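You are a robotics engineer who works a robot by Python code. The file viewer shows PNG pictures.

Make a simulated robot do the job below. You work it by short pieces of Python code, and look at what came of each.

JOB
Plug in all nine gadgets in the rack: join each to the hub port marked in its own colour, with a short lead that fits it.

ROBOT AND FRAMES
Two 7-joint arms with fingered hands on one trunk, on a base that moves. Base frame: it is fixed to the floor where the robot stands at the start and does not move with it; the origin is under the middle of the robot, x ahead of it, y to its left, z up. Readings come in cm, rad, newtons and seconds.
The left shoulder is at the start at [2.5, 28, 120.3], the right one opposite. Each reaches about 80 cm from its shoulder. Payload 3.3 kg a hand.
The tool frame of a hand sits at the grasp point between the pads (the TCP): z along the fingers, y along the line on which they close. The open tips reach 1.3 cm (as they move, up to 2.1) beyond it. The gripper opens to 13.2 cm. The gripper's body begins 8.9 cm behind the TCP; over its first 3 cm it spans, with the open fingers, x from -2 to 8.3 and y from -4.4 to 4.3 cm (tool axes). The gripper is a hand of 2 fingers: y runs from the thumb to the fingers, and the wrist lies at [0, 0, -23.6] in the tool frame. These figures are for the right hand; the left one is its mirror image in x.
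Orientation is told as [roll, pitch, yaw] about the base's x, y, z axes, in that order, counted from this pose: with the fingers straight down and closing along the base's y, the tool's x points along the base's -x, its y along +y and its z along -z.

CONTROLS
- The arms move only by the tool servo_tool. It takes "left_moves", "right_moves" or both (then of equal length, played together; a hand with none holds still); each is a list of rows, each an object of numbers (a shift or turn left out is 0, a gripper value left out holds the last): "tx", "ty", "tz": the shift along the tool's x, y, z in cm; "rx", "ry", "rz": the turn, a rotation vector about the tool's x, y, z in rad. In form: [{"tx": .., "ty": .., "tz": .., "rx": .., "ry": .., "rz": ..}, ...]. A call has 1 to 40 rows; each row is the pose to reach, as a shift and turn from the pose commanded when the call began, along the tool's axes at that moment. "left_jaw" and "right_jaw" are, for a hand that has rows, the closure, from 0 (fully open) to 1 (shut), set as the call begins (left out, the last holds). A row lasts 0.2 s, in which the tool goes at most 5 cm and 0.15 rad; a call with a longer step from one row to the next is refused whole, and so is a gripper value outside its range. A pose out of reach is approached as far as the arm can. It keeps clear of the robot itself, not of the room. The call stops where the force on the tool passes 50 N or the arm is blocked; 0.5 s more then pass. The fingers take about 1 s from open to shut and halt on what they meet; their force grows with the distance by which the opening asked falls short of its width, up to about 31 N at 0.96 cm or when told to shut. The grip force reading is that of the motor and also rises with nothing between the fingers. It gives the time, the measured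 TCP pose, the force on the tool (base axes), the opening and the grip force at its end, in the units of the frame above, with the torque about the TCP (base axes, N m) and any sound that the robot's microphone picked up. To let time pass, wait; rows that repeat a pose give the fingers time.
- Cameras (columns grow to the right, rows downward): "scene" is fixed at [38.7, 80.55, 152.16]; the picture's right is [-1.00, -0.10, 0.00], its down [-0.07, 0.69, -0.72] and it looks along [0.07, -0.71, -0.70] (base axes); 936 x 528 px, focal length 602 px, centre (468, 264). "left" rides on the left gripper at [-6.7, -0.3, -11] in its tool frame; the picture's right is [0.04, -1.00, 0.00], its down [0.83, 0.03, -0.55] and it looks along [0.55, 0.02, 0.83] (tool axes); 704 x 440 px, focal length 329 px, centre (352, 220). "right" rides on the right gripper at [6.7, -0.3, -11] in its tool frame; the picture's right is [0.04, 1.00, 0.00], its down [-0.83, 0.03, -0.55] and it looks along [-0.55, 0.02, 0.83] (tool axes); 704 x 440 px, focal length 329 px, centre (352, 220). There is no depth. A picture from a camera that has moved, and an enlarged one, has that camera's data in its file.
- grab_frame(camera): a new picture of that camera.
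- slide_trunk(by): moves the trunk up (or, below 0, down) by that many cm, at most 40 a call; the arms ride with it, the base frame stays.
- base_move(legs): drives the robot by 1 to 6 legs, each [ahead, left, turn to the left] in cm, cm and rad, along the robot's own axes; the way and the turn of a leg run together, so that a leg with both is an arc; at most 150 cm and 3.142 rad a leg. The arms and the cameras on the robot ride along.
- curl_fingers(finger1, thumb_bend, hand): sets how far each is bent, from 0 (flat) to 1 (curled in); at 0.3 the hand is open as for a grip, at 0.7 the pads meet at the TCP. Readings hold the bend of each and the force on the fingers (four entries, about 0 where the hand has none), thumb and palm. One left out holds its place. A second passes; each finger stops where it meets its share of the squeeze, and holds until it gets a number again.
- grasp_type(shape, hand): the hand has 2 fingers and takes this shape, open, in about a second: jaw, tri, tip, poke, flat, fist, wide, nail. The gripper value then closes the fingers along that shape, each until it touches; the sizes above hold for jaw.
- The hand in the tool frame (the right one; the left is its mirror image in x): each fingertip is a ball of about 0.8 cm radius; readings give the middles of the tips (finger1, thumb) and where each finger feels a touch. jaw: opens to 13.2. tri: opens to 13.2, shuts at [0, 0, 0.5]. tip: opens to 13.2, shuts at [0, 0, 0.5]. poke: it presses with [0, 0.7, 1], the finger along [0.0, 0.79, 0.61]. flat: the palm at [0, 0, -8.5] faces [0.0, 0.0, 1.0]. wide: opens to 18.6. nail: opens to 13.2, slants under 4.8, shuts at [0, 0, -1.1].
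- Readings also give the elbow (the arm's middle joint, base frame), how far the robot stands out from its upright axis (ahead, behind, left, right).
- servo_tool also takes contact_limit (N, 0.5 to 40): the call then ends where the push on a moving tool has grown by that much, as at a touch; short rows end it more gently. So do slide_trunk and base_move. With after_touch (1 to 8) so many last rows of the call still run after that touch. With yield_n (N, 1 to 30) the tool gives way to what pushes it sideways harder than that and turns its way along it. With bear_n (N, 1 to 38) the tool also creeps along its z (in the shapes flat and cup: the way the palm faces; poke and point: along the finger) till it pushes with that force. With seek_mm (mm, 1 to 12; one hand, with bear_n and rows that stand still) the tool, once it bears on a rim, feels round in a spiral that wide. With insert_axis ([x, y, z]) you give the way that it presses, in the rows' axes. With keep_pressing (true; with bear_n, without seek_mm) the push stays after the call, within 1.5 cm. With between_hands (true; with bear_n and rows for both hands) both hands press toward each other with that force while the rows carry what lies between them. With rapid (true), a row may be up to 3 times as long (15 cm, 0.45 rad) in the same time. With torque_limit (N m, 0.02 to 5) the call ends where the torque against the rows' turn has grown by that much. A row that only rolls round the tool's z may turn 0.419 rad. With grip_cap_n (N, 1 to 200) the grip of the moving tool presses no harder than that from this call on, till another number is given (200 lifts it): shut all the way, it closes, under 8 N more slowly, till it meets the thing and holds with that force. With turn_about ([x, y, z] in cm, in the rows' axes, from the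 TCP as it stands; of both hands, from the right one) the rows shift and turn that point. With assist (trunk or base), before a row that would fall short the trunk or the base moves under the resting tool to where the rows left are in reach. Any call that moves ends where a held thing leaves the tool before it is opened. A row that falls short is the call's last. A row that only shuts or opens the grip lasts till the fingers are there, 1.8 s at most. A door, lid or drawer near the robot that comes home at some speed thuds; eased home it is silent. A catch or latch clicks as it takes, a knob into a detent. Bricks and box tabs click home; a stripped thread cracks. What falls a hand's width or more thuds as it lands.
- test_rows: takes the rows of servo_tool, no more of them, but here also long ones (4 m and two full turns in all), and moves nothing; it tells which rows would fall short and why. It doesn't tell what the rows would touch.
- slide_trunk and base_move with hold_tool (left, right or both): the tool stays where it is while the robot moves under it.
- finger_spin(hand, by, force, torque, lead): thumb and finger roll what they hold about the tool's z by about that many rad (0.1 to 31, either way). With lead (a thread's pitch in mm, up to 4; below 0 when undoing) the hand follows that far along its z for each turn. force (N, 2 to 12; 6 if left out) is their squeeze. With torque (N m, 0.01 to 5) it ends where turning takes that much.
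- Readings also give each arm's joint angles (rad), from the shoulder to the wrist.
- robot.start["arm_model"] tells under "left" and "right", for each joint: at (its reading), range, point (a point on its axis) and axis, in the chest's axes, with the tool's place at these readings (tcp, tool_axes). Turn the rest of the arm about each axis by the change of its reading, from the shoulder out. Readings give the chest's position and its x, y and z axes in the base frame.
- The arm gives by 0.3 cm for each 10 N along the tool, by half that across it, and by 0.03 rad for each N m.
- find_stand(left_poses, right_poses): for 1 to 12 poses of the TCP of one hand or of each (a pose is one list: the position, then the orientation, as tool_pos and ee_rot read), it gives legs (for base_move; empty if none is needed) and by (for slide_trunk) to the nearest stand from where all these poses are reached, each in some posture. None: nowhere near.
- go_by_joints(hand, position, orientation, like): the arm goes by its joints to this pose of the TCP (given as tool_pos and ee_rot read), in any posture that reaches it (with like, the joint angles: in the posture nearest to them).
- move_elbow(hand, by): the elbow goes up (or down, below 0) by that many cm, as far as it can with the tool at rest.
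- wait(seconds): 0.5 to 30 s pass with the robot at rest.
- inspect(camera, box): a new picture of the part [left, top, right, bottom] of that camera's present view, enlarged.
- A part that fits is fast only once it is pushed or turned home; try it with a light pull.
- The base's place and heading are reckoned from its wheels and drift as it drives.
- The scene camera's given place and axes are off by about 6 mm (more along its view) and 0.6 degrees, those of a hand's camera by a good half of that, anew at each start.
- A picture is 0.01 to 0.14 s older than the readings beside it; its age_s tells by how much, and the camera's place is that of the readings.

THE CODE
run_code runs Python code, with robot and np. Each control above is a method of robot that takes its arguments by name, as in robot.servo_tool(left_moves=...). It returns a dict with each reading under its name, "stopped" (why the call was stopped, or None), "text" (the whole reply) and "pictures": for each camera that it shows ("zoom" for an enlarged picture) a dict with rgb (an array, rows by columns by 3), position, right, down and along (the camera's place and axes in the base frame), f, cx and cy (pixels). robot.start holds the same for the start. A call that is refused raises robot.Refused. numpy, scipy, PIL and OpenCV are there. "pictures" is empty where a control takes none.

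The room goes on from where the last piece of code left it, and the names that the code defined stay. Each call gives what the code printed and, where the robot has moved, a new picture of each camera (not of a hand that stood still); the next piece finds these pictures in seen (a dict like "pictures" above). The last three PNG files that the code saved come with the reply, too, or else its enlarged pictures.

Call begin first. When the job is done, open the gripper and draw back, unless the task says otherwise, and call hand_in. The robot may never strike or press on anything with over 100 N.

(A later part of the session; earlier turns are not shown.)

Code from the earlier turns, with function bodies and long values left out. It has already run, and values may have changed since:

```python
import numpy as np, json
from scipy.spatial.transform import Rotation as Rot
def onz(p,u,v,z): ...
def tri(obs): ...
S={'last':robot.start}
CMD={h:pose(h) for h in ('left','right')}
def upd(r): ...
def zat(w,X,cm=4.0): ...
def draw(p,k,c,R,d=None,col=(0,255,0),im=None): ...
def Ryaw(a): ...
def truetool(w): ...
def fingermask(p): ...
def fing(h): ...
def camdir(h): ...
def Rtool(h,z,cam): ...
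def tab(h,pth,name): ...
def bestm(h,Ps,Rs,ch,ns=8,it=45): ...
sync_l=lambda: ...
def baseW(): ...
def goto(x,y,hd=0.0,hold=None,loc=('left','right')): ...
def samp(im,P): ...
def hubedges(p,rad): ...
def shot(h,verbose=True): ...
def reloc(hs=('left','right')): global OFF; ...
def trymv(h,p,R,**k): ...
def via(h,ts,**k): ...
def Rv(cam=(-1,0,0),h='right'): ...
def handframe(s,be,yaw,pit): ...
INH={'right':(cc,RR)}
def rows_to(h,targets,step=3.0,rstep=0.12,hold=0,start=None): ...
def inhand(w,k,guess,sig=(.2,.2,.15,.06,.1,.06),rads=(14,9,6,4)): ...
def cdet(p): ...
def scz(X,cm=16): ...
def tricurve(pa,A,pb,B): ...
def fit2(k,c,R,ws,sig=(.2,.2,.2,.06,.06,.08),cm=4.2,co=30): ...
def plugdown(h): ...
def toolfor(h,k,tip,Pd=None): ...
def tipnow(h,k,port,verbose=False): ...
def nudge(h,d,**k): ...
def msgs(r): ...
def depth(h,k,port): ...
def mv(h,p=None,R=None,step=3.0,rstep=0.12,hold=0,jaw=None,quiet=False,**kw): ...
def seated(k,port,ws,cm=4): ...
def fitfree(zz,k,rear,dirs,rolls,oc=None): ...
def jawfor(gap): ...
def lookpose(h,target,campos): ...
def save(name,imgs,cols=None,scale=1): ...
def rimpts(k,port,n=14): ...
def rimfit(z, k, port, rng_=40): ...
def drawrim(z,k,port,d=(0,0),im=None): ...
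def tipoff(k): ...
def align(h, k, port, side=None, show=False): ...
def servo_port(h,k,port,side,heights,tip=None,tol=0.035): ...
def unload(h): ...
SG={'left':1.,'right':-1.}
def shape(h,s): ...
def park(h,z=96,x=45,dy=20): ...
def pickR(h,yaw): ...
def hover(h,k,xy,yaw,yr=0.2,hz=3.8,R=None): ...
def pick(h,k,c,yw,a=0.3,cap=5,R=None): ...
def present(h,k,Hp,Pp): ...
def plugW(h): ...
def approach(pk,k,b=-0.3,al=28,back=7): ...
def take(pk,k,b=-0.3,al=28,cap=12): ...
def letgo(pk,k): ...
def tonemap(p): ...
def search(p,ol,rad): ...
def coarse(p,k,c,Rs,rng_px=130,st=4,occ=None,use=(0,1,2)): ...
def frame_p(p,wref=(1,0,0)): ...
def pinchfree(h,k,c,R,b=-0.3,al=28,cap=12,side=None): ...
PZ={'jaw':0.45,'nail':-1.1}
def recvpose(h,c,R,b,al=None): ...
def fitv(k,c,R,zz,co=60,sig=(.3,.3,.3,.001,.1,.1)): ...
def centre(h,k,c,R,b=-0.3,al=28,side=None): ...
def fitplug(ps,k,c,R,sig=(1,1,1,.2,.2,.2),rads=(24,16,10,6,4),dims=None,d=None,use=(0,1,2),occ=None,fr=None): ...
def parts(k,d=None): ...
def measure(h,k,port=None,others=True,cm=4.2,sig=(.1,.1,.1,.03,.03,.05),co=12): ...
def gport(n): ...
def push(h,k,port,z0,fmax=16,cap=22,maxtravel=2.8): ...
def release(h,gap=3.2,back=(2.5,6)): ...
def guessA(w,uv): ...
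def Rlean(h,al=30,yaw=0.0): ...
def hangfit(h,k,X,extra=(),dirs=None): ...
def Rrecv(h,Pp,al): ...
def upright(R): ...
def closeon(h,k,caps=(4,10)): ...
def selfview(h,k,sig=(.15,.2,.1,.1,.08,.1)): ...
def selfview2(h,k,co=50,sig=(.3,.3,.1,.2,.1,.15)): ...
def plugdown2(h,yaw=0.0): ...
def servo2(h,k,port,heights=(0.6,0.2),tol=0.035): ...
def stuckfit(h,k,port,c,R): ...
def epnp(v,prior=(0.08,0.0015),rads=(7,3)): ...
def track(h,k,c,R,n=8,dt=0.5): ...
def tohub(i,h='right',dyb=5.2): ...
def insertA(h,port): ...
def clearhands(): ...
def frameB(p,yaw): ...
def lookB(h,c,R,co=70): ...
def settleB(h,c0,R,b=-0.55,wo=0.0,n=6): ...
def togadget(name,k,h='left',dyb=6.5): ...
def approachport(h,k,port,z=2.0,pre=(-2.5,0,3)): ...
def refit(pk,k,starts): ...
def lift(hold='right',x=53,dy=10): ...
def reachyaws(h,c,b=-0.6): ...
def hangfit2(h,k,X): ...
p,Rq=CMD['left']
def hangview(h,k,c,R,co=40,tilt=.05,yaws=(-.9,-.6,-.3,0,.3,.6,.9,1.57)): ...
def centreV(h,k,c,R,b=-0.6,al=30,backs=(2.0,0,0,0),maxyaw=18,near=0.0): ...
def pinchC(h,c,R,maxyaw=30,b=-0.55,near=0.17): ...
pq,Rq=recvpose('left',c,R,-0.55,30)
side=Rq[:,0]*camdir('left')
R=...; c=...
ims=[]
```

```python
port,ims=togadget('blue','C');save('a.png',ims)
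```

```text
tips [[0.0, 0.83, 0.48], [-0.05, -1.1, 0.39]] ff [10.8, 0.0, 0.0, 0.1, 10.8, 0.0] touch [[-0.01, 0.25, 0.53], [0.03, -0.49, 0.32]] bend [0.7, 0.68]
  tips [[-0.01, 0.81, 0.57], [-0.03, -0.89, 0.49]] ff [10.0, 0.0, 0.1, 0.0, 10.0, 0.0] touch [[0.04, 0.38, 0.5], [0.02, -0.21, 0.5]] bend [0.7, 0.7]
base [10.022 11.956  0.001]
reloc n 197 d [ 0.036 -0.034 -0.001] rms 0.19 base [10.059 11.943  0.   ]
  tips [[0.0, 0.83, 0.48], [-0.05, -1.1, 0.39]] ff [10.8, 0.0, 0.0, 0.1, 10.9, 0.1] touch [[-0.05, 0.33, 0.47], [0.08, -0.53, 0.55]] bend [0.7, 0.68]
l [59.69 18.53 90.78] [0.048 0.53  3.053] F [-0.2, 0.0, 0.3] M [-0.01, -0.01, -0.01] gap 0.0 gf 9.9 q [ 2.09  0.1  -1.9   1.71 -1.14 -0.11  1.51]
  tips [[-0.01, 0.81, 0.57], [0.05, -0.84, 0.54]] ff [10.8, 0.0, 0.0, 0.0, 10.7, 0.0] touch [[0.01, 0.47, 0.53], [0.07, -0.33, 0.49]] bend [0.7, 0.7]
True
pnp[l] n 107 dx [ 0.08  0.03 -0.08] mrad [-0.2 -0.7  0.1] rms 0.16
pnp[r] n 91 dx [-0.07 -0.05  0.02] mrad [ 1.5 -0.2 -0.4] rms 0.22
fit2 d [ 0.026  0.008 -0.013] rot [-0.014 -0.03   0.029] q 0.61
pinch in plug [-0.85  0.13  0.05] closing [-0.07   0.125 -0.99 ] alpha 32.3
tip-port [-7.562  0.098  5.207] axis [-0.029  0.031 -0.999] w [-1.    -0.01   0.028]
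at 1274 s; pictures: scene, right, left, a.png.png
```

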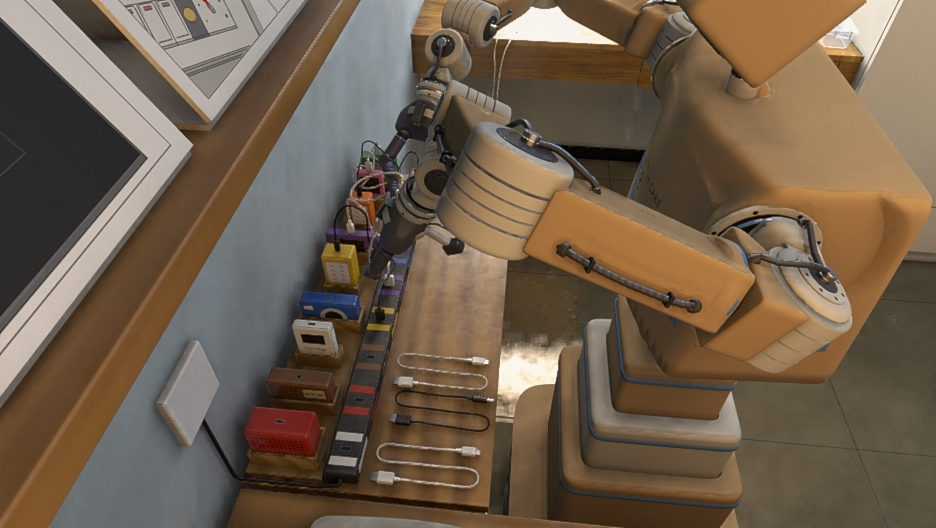

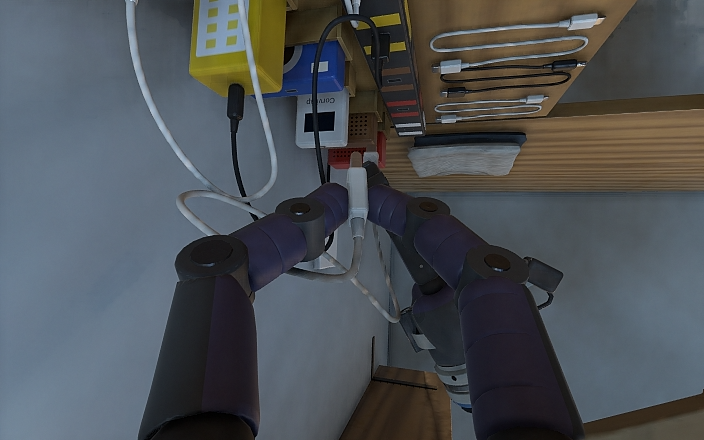

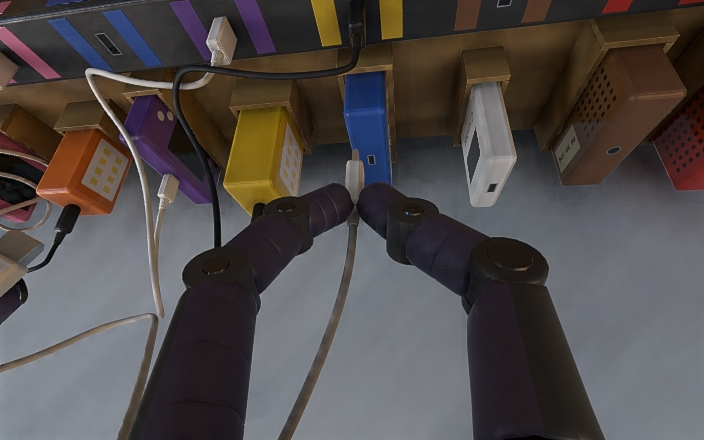

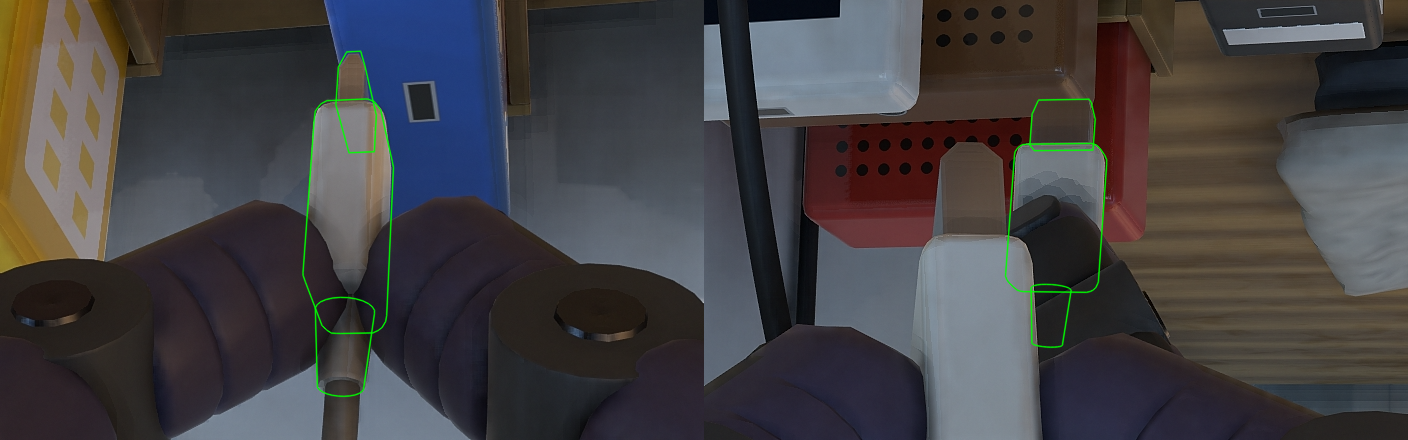

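```python
gy=port[1]
p,Rq=lookpose('right',[63,gy,92],[47,gy-24,95]);print(p)
print(via('right',[(p,Rq)],step=1.0,rstep=0.08,hold=1,quiet=True));fing('right')
ims=approachport('left','C',port,z=1.6,pre=(-2,0,3.5))
wr=shot('right');zs=zat(wr,port+[0,0,1],4.2);save('a.png',ims+[drawrim(zs,'C',port,im=zs['rgb'].copy())],2)
```

```text
[53.833  5.731 93.288]
True
  tips [[0.0, 0.83, 0.48], [-0.05, -1.1, 0.39]] ff [10.9, 0.1, 0.0, 0.2, 10.9, 0.1] touch [[-0.05, 0.37, 0.49], [-0.01, -0.49, 0.48]] bend [0.7, 0.68]
l [67.14 18.42 87.16] [0.086 0.562 3.06 ] F [0.5, -0.1, 0.2] M [-0.03, -0.03, 0.0] gap 0.0 gf 9.9 q [ 1.95  0.06 -2.01  1.37 -0.96 -0.11  1.24]
  tips [[-0.01, 0.81, 0.57], [0.05, -0.84, 0.54]] ff [10.8, 0.0, 0.1, 0.0, 10.7, 0.0] touch [[0.04, 0.42, 0.52], [0.06, -0.34, 0.55]] bend [0.7, 0.7]
pnp[l] n 0 dx [0. 0. 0.] mrad [0. 0. 0.] rms 0
pnp[r] n 121 dx [-0.07  0.02  0.15] mrad [ 0.4  0.7 -0.8] rms 0.21
fit2 d [ 0.021 -0.061 -0.012] rot [ 0.012  0.003 -0.018] q 0.65
pinch in plug [-0.88  0.18  0.06] closing [-0.069  0.112 -0.991] alpha 31.3
tip-port [ 0.128 -0.05   1.497] axis [ 0.019 -0.004 -1.   ] w [-1.     0.012 -0.019]
pnp[r] n 126 dx [-0.07  0.03  0.14] mrad [ 0.3  0.7 -1.1] rms 0.2
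at 1281 s; pictures: scene, right, left, a.png.png
```

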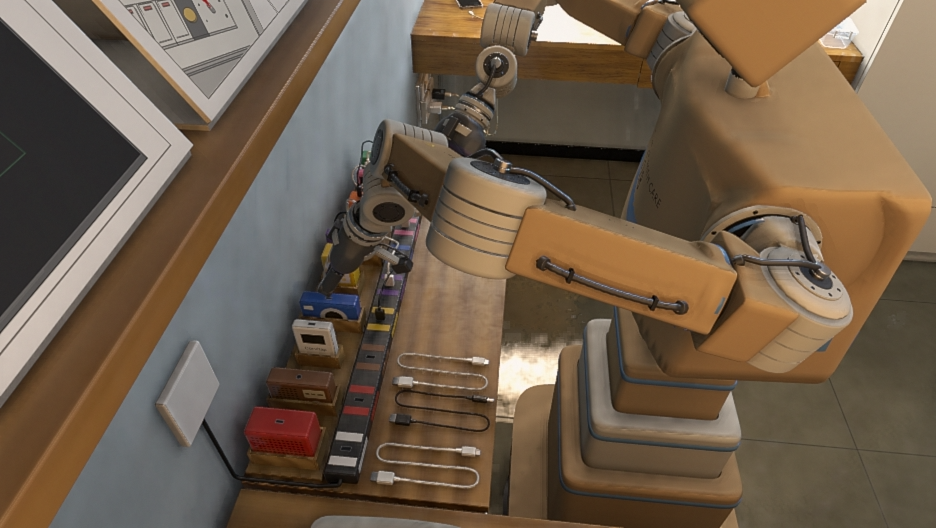

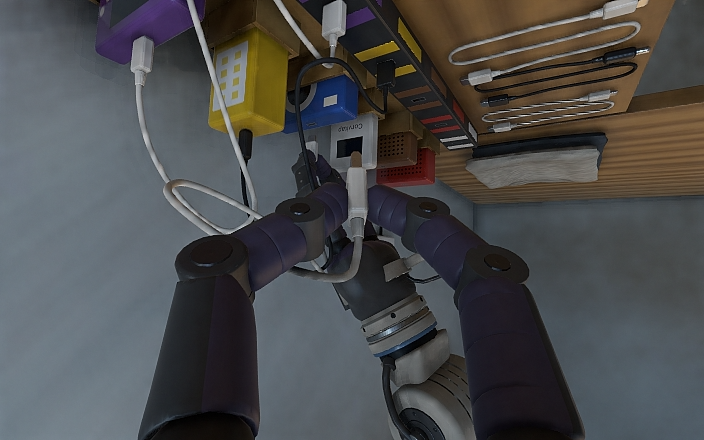

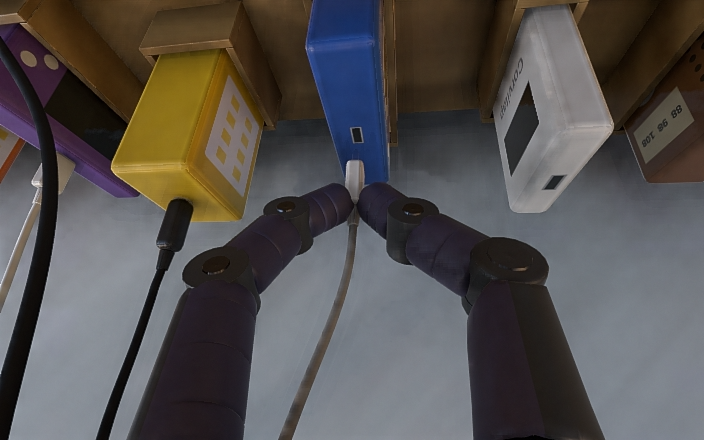

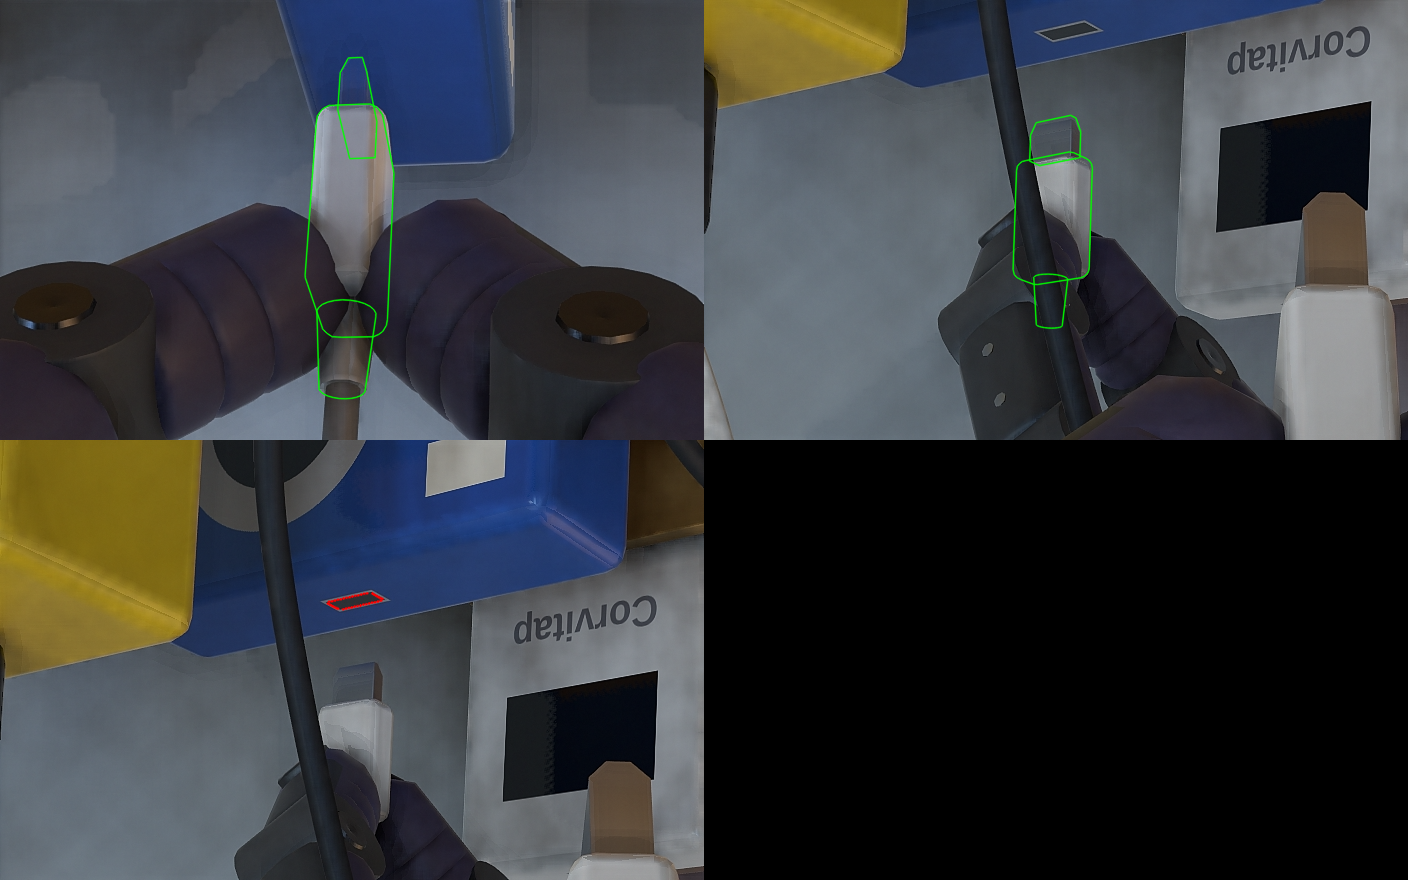

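```python
tip,ims2,ok=servo2('left','C',port);print(ok);save('a.png',ims2,2)
```

```text
tip-port [-0.07   0.061  1.09 ] axis [-0.003  0.004] yaw -0.001 | e [-0.05  0.05 -0.03] inhand d [ 0.  0. -0.] rim 0.9 q 0.94 side 0.021 n 0
tip-port [0.026 0.021 0.616] axis [-0.002  0.006] yaw -0.0 | e [0.02 0.06 0.03] inhand d [-0.  0. -0.] rim 0.84 q 1.0 side 0.022 n 0
tip-port [-0.011  0.008  0.179] axis [-0.003  0.005] yaw -0.002 | e [-0.12 -0.01 -0.06] inhand d [0. 0. 0.] rim 0.71 q 1.0 side 0.022 n 0
True
at 1283 s; pictures: scene, left, a.png.png
```

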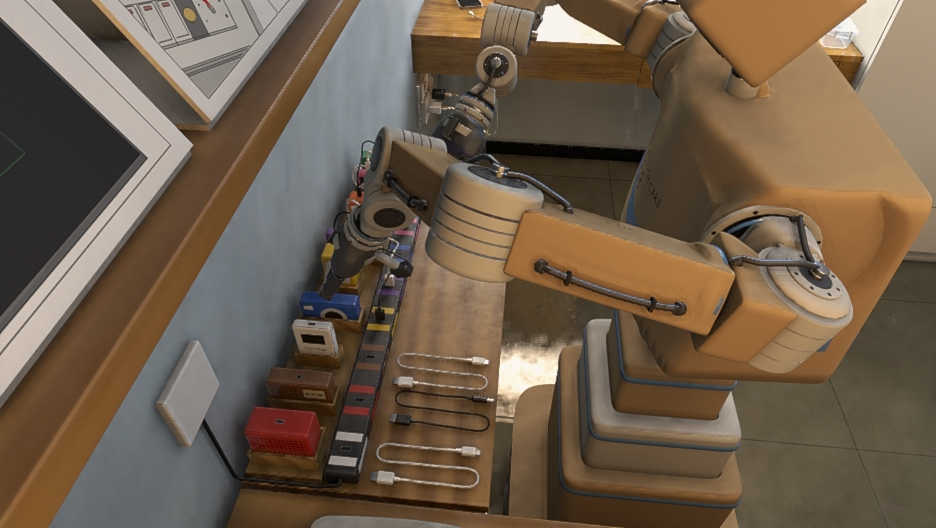

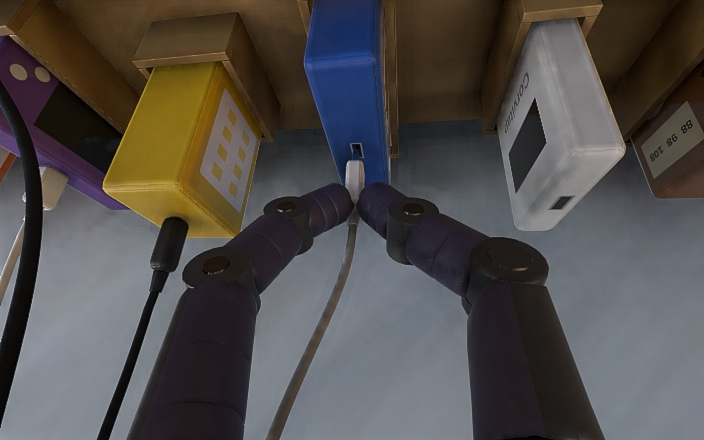

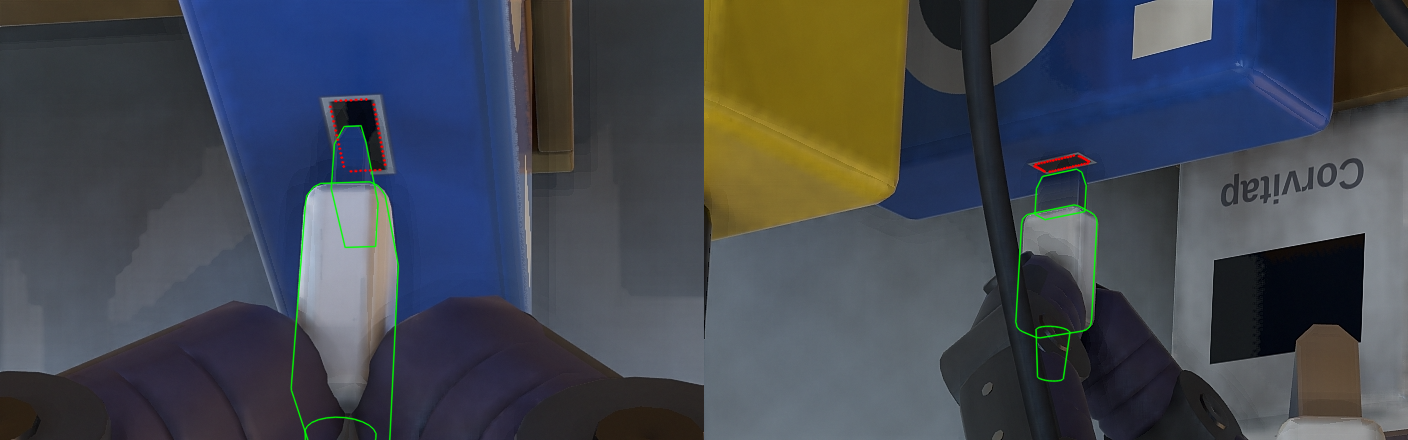

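```python
sn=push('left','C',port,tip[2]-port[2],cap=22,maxtravel=2.0);fing('left')
w1=shot('left',False);w2=shot('right',False)
save('a.png',[zat(w1,port+[0,0,1],4)['rgb'],zat(w2,port+[0,0,1],4)['rgb']])
```

```text
>> ['heard: snap']
push ['0.02:0.4', '-0.13:2.7', '-0.26:4.9', '-0.33:6.8', '-0.49:10.1', '-0.76:7.9', '-0.90:10.9'] F [0.0, 0.1, 10.9] snap True
  tips [[-0.02, 0.71, 0.43], [-0.04, -0.76, 0.35]] ff [22.4, 0.0, 0.1, 0.0, 23.2, 0.0] touch [[0.04, 0.5, 0.48], [0.0, -0.29, 0.5]] bend [0.7, 0.7]
at 1287 s; pictures: scene, left, a.png.png
```

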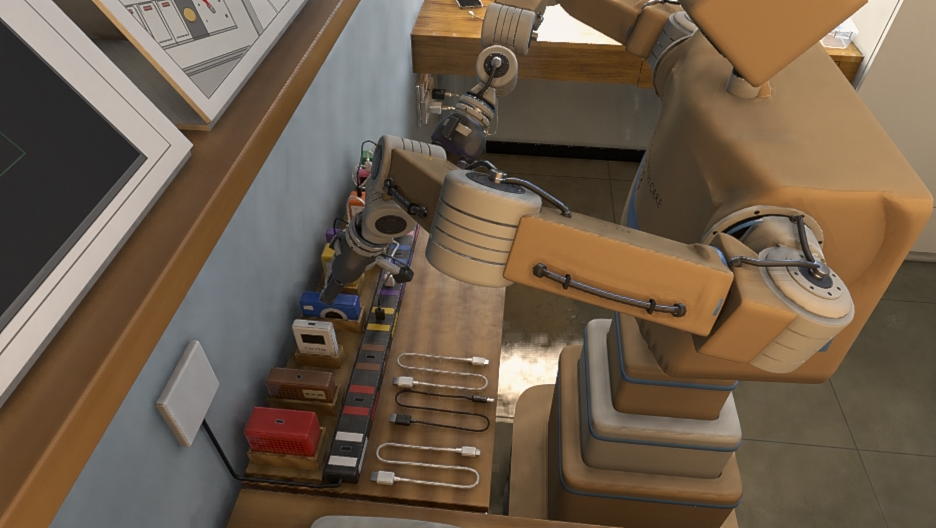

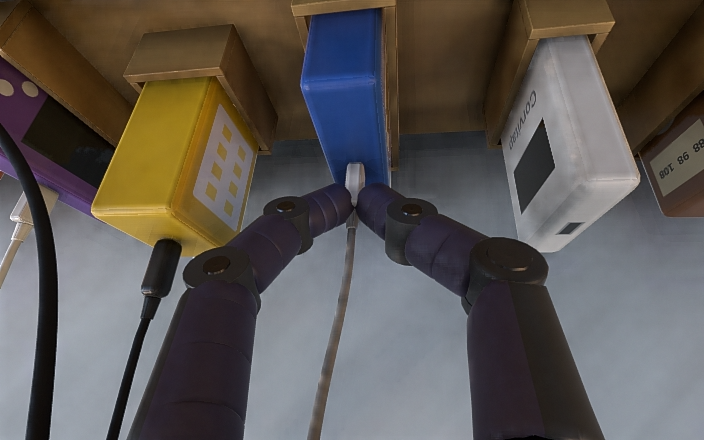

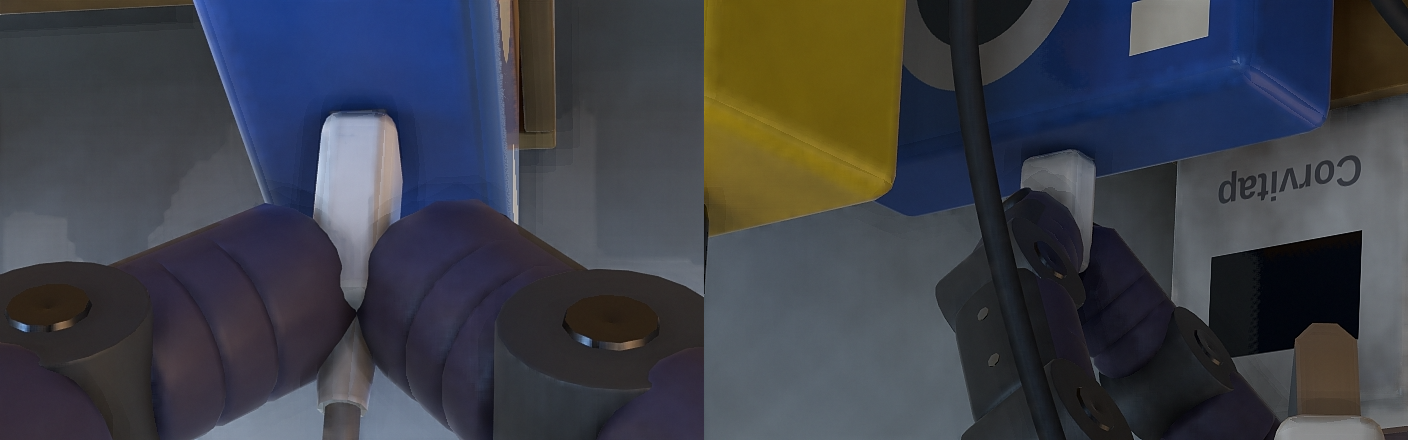

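```python
print(release('left',gap=2.0))
ims=seated('C',port,[shot('left',False),shot('right',False)])
port=tohub(3)
wl=shot('left');wr=shot('right')
save('a.png',ims+[zat(wl,port+[0,0,3],12)['rgb'],zat(wr,port+[0,0,3],12)['rgb']],2)
```

```text
unloaded [0.0, 0.2, 1.2]
l [59.76 20.03 92.07] [0.082 0.54  3.071] F [1.3, 0.3, 0.2] M [0.0, 0.0, -0.03] gap 2.1 gf 0.0 q [ 2.1   0.18 -1.89  1.76 -1.14 -0.12  1.5 ]
True
seated gap -0.04 xy [ 0.01 -0.  ] axis [ 0.01  0.02 -1.  ] q 0.82
  tips [[0.0, 0.83, 0.48], [-0.05, -1.1, 0.39]] ff [11.1, 0.1, 0.1, 0.1, 11.1, 0.0] touch [[0.0, 0.33, 0.48], [-0.01, -0.52, 0.36]] bend [0.7, 0.68]
base [10.571  8.417 -0.003]
reloc n 345 d [ 0.08  -0.039  0.001] rms 0.18 base [10.652  8.399 -0.002]
True
pnp[l] n 82 dx [ 0.02 -0.06 -0.09] mrad [-0.3 -0.4  0.1] rms 0.18
pnp[r] n 208 dx [-0.01 -0.04  0.05] mrad [ 0.1 -0.   0.4] rms 0.17
at 1305 s; pictures: scene, right, left, a.png.png
```

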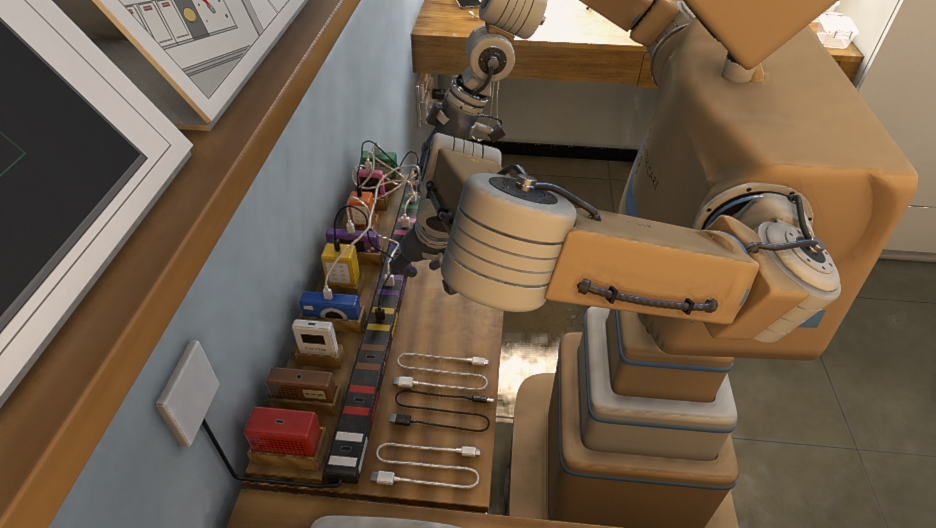

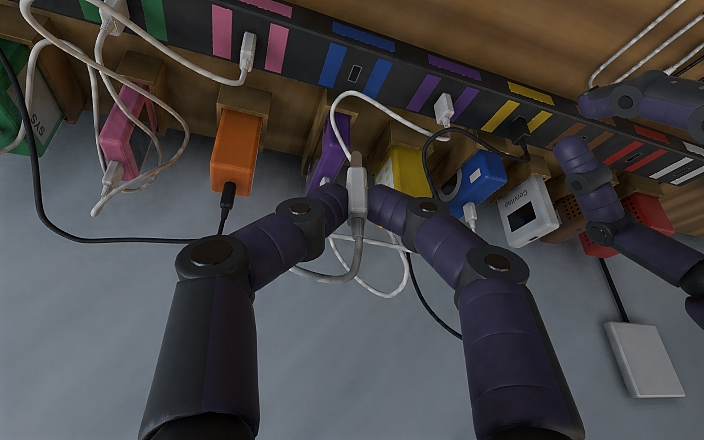

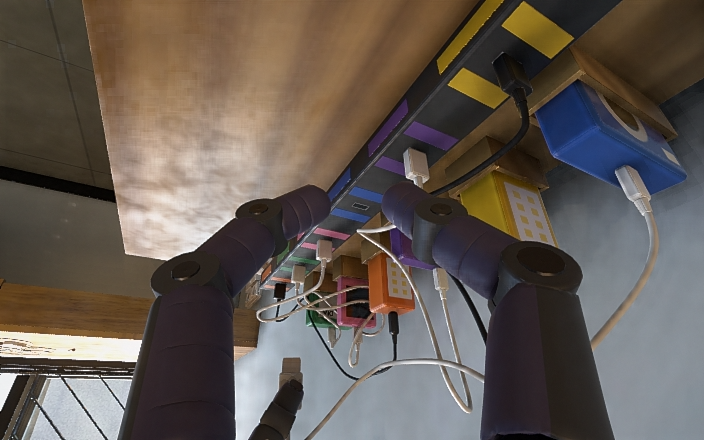

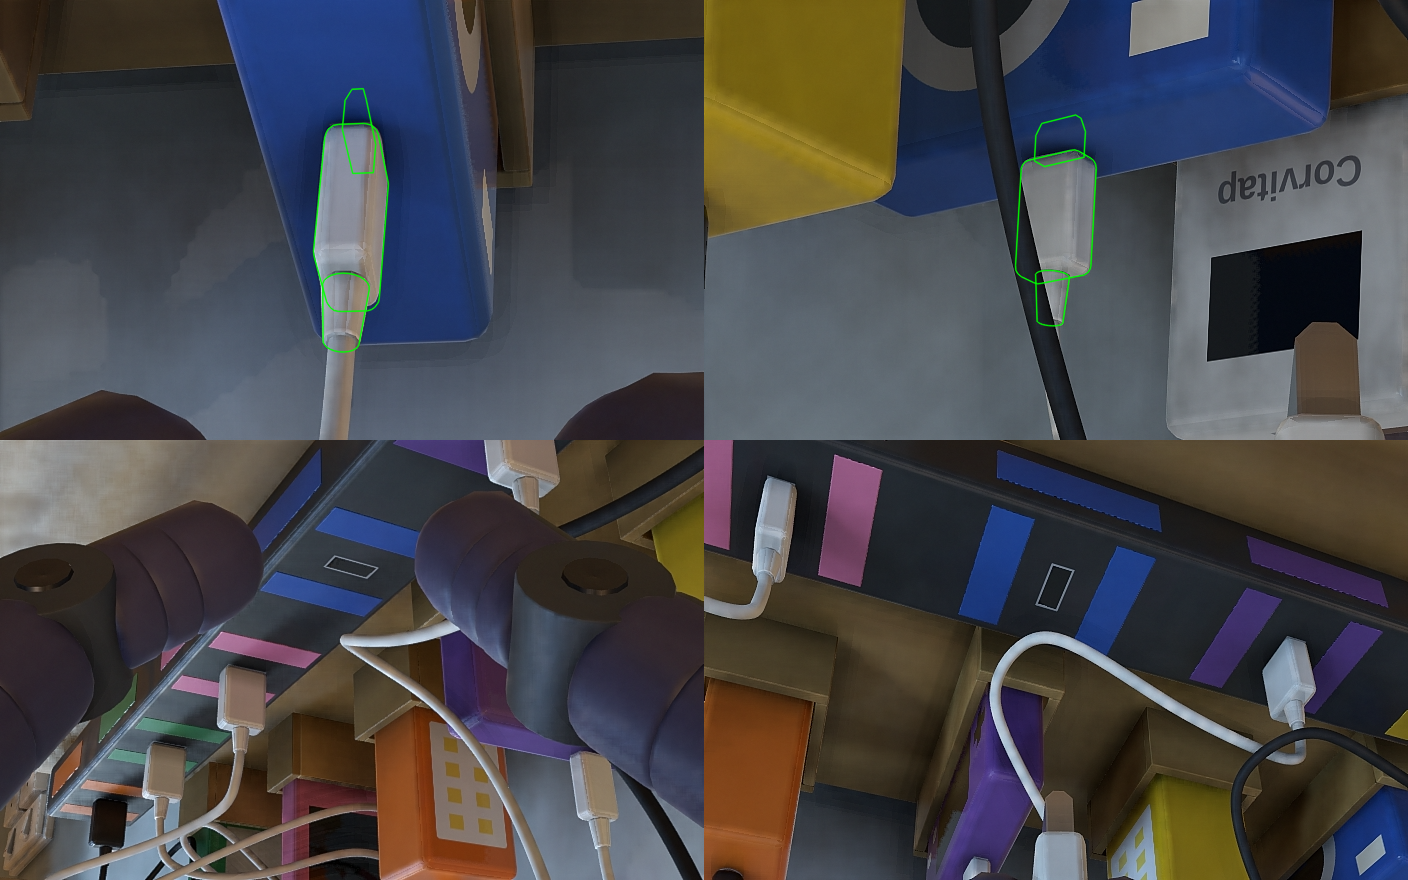

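```python
zl=zat(wl,port+[0,0,3],12);zr=zat(wr,port+[0,0,3],12)
print(tri([(zl,345,200),(zr,318,206)]))
p,Rq=toolfor('right','A',port+[0,0,0.9],plugdown2('right',0))
ok=via('right',[(p+[-5,0,5],Rq),(p+[-4.5,0,0.3],Rq)],step=0.8,rstep=0.08,hold=2,contact_limit=3);fing('right')
tip,ims=measure('right','A',port,sig=(.15,.15,.1,.05,.05,.08),co=20)
p,Rq=toolfor('right','A',port+[0,0,0.9],plugdown2('right',0))
ok=ok and via('right',[(p+[-2.5,0,0],Rq),(p,Rq)],step=0.4,hold=2,contact_limit=3)
wl=shot('left');wr=shot('right')
save('a.png',ims+[zat(wl,port+[0,0,2],6)['rgb'],zat(wr,port+[0,0,2],6)['rgb']],2)
```

```text
(array([59.871,  2.289, 80.782]), [0.179, 0.179])
r [54.58  2.92 82.51] [ 0.04 -0.48 -0.02] F [-0.1, -0.6, 0.5] M [-0.04, -0.02, -0.01] gap 0.34 gf 11.5 q [ 1.95 -0.04 -1.99  1.79 -1.17 -0.25  1.83]
  tips [[0.0, 0.83, 0.48], [-0.05, -1.1, 0.39]] ff [10.9, 0.0, 0.0, 0.1, 10.9, 0.0] touch [[0.01, 0.3, 0.43], [0.05, -0.42, 0.4]] bend [0.7, 0.68]
pnp[r] n 96 dx [ 0.02 -0.03 -0.13] mrad [ 0.5 -1.2 -0.7] rms 0.15
pnp[l] n 75 dx [ 0.02 -0.05 -0.09] mrad [-0.2 -0.4  0.2] rms 0.18
fit2 d [-0.195  0.262 -0.028] rot [0.029 0.008 0.007] q 0.48
pinch in plug [-0.11 -0.22  0.1 ] closing [-0.046  0.03   0.999] alpha 28.0
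tip-port [-4.952 -0.347  1.315] axis [-0.006 -0.011 -1.   ] w [-1.     0.03   0.006]
r [59.7   3.25 82.03] [ 0.056 -0.486  0.003] F [-1.0, 1.1, 0.3] M [0.01, -0.02, 0.03] gap 0.33 gf 11.8 q [ 1.92 -0.03 -2.05  1.58 -1.04 -0.21  1.59]
pnp[l] n 66 dx [ 0.03 -0.05 -0.08] mrad [ 0.1 -1.1  0.3] rms 0.16
pnp[r] n 106 dx [-0.06  0.02 -0.05] mrad [ 0.3 -0.1 -1. ] rms 0.13
at 1315 s; pictures: scene, right, a.png.png
```

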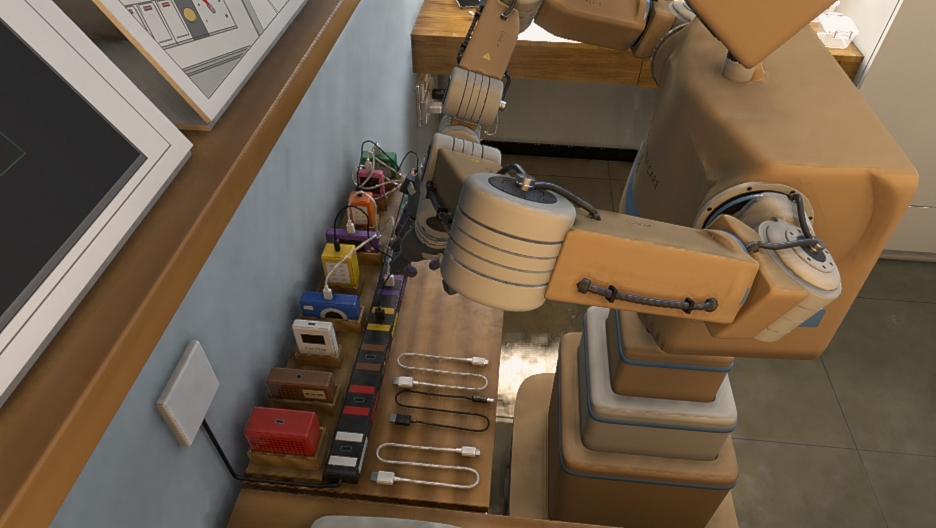

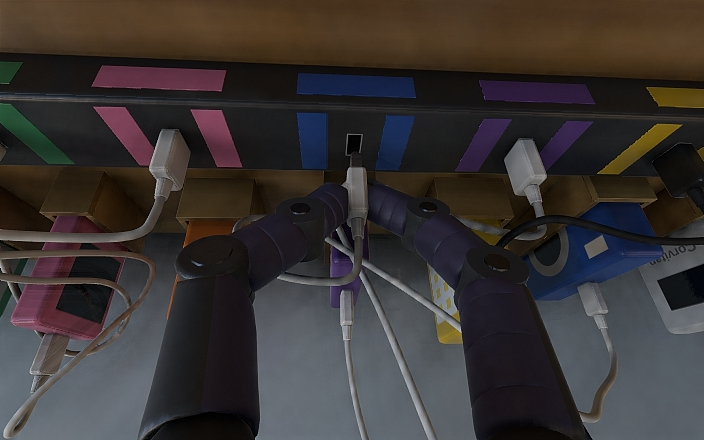

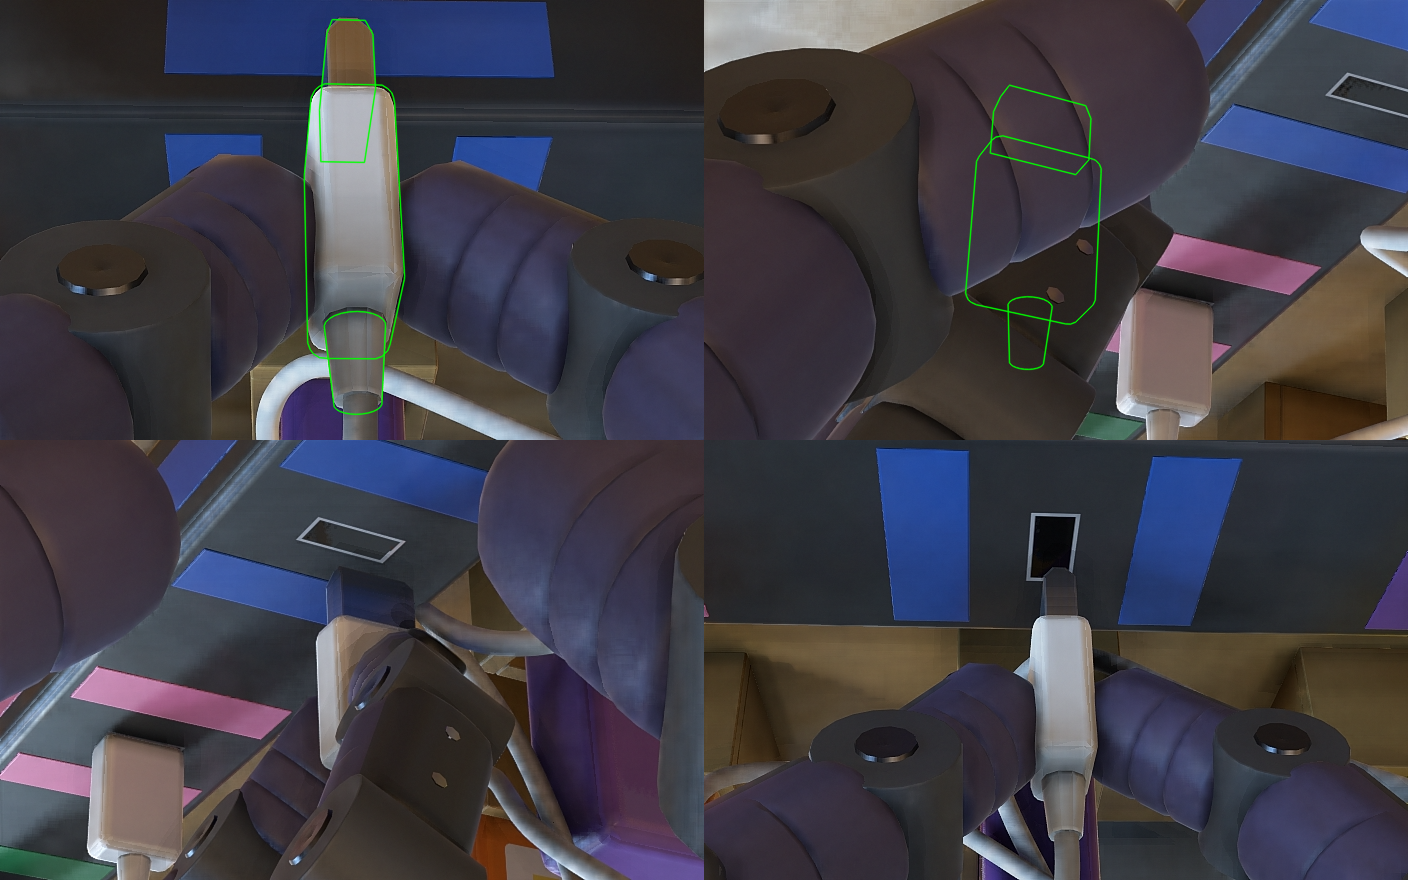

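```python
ct,Rp=INH['right'];INH['right']=(ct+Rp@np.array([0.195,-0.262,0.028]),Rp@Rot.from_rotvec([-.029,-.008,-.007]).as_matrix())
tip,ims=measure('right','A',port,sig=(.15,.15,.1,.05,.05,.08),co=16)
p,Rq=toolfor('right','A',port+[0,0,0.7],plugdown2('right',0));mv('right',p,Rq,step=0.4,hold=1,contact_limit=3,quiet=True)
tip,ims2,ok=servo2('right','A',port,heights=(0.2,));print(ok);save('a.png',ims+ims2,2)
```

```text
pnp[r] n 101 dx [-0.06  0.02 -0.05] mrad [ 0.2 -0.2 -0.9] rms 0.12
pnp[l] n 64 dx [ 0.02 -0.04 -0.09] mrad [ 0.  -0.8  0.3] rms 0.18
fit2 d [ 0.017 -0.032 -0.005] rot [0.038 0.016 0.028] q 0.68
pinch in plug [-0.32  0.08  0.07] closing [-0.053  0.04   0.998] alpha 29.3
tip-port [0.278 0.058 0.637] axis [-0.02  -0.006 -1.   ] w [-1.     0.008  0.02 ]
tip-port [-0.069 -0.03   0.714] axis [-0.004 -0.008] yaw -0.002 | e [ 0.01 -0.02 -0.01] inhand d [-0.01  0.    0.  ] rim 0.73 q 0.93 side 0.019 n 98
tip-port [ 0.105 -0.04   0.2  ] axis [-0.009 -0.006] yaw -0.003 | e [ 0.01 -0.02 -0.01] inhand d [0.01 0.   0.  ] rim 0.66 q 0.97 side 0.018 n 90
tip-port [-0.105  0.011  0.145] axis [-0.008 -0.002] yaw -0.001 | e [ 0.02 -0.01 -0.03] inhand d [ 0.02  0.   -0.  ] rim 0.69 q 0.95 side 0.018 n 96
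tip-port [0.044 0.076 0.191] axis [-0.006 -0.005] yaw -0.002 | e [ 0.03 -0.   -0.05] inhand d [ 0.01  0.   -0.  ] rim 0.59 q 1.0 side 0.017 n 91
tip-port [-0.01  -0.032  0.212] axis [-0.009 -0.002] yaw -0.0 | e [ 0.04 -0.01 -0.05] inhand d [ 0.01  0.   -0.  ] rim 0.64 q 0.95 side 0.017 n 96
True
at 1319 s; pictures: scene, right, a.png.png
```

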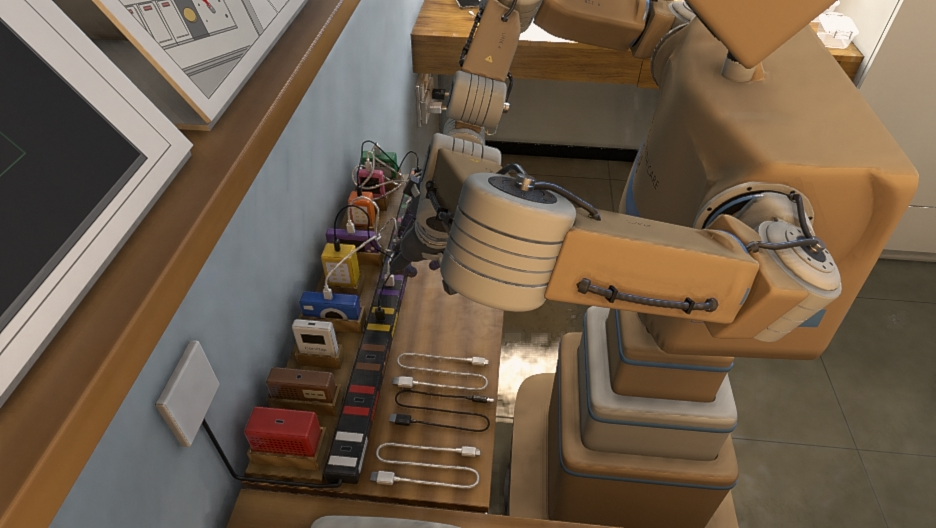

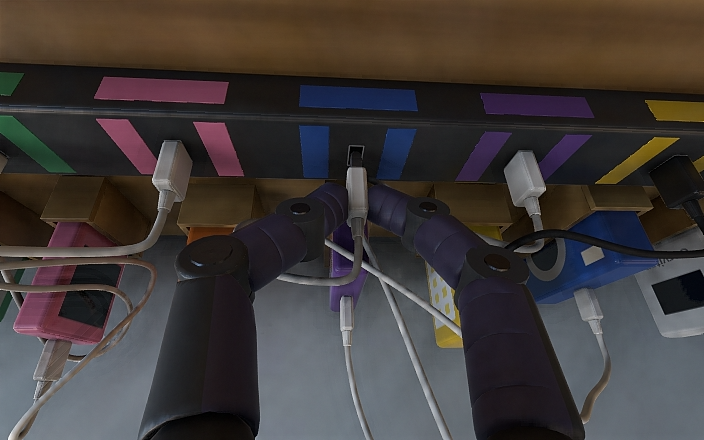

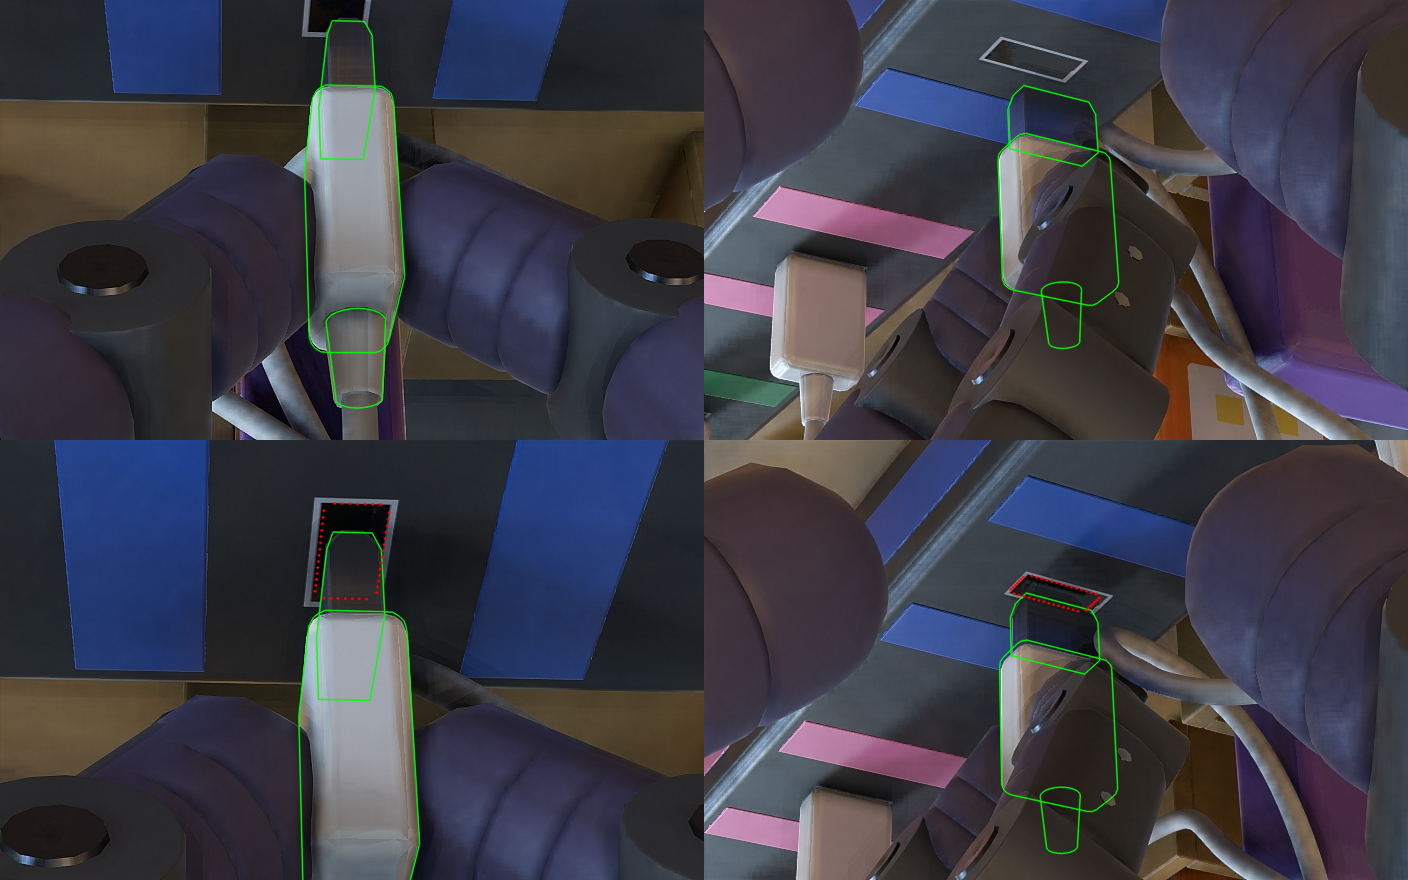

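```python
p0,Rq=CMD['right']
mv('right',p0+[0,0,0.25],step=0.3,quiet=True,contact_limit=3)
mv('right',p0+[2.0,0,0.25],step=0.3,hold=8,contact_limit=3)
mv('right',p0+[0,0,0.25],step=0.5,hold=2,contact_limit=3,quiet=True)
tip,ims2,ok=servo2('right','A',port,heights=(0.2,));print(ok);save('a.png',ims2,2)
```

```text
r [61.32  3.2  81.98] [ 0.057 -0.505  0.013] F [-0.8, 0.7, 1.3] M [0.01, 0.02, -0.04] gap 0.3 gf 12.5 q [ 1.9  -0.03 -2.06  1.51 -1.02 -0.21  1.52]
tip-port [ 0.04  -0.108  0.505] axis [-0.009  0.001] yaw -0.0 | e [ 0.01 -0.01  0.  ] inhand d [ 0.03  0.   -0.  ] rim 0.74 q 0.73 side 0.016 n 91
tip-port [-0.019  0.037  0.258] axis [-0.009 -0.003] yaw -0.001 | e [ 0.01 -0.02 -0.02] inhand d [ 0.01  0.   -0.  ] rim 0.47 q 0.83 side 0.019 n 90
tip-port [-0.003  0.003  0.22 ] axis [-0.009  0.   ] yaw -0.001 | e [ 0.01 -0.01 -0.02] inhand d [ 0.01  0.   -0.01] rim 0.47 q 0.8 side 0.02 n 92
True
at 1325 s; pictures: scene, a.png.png
```

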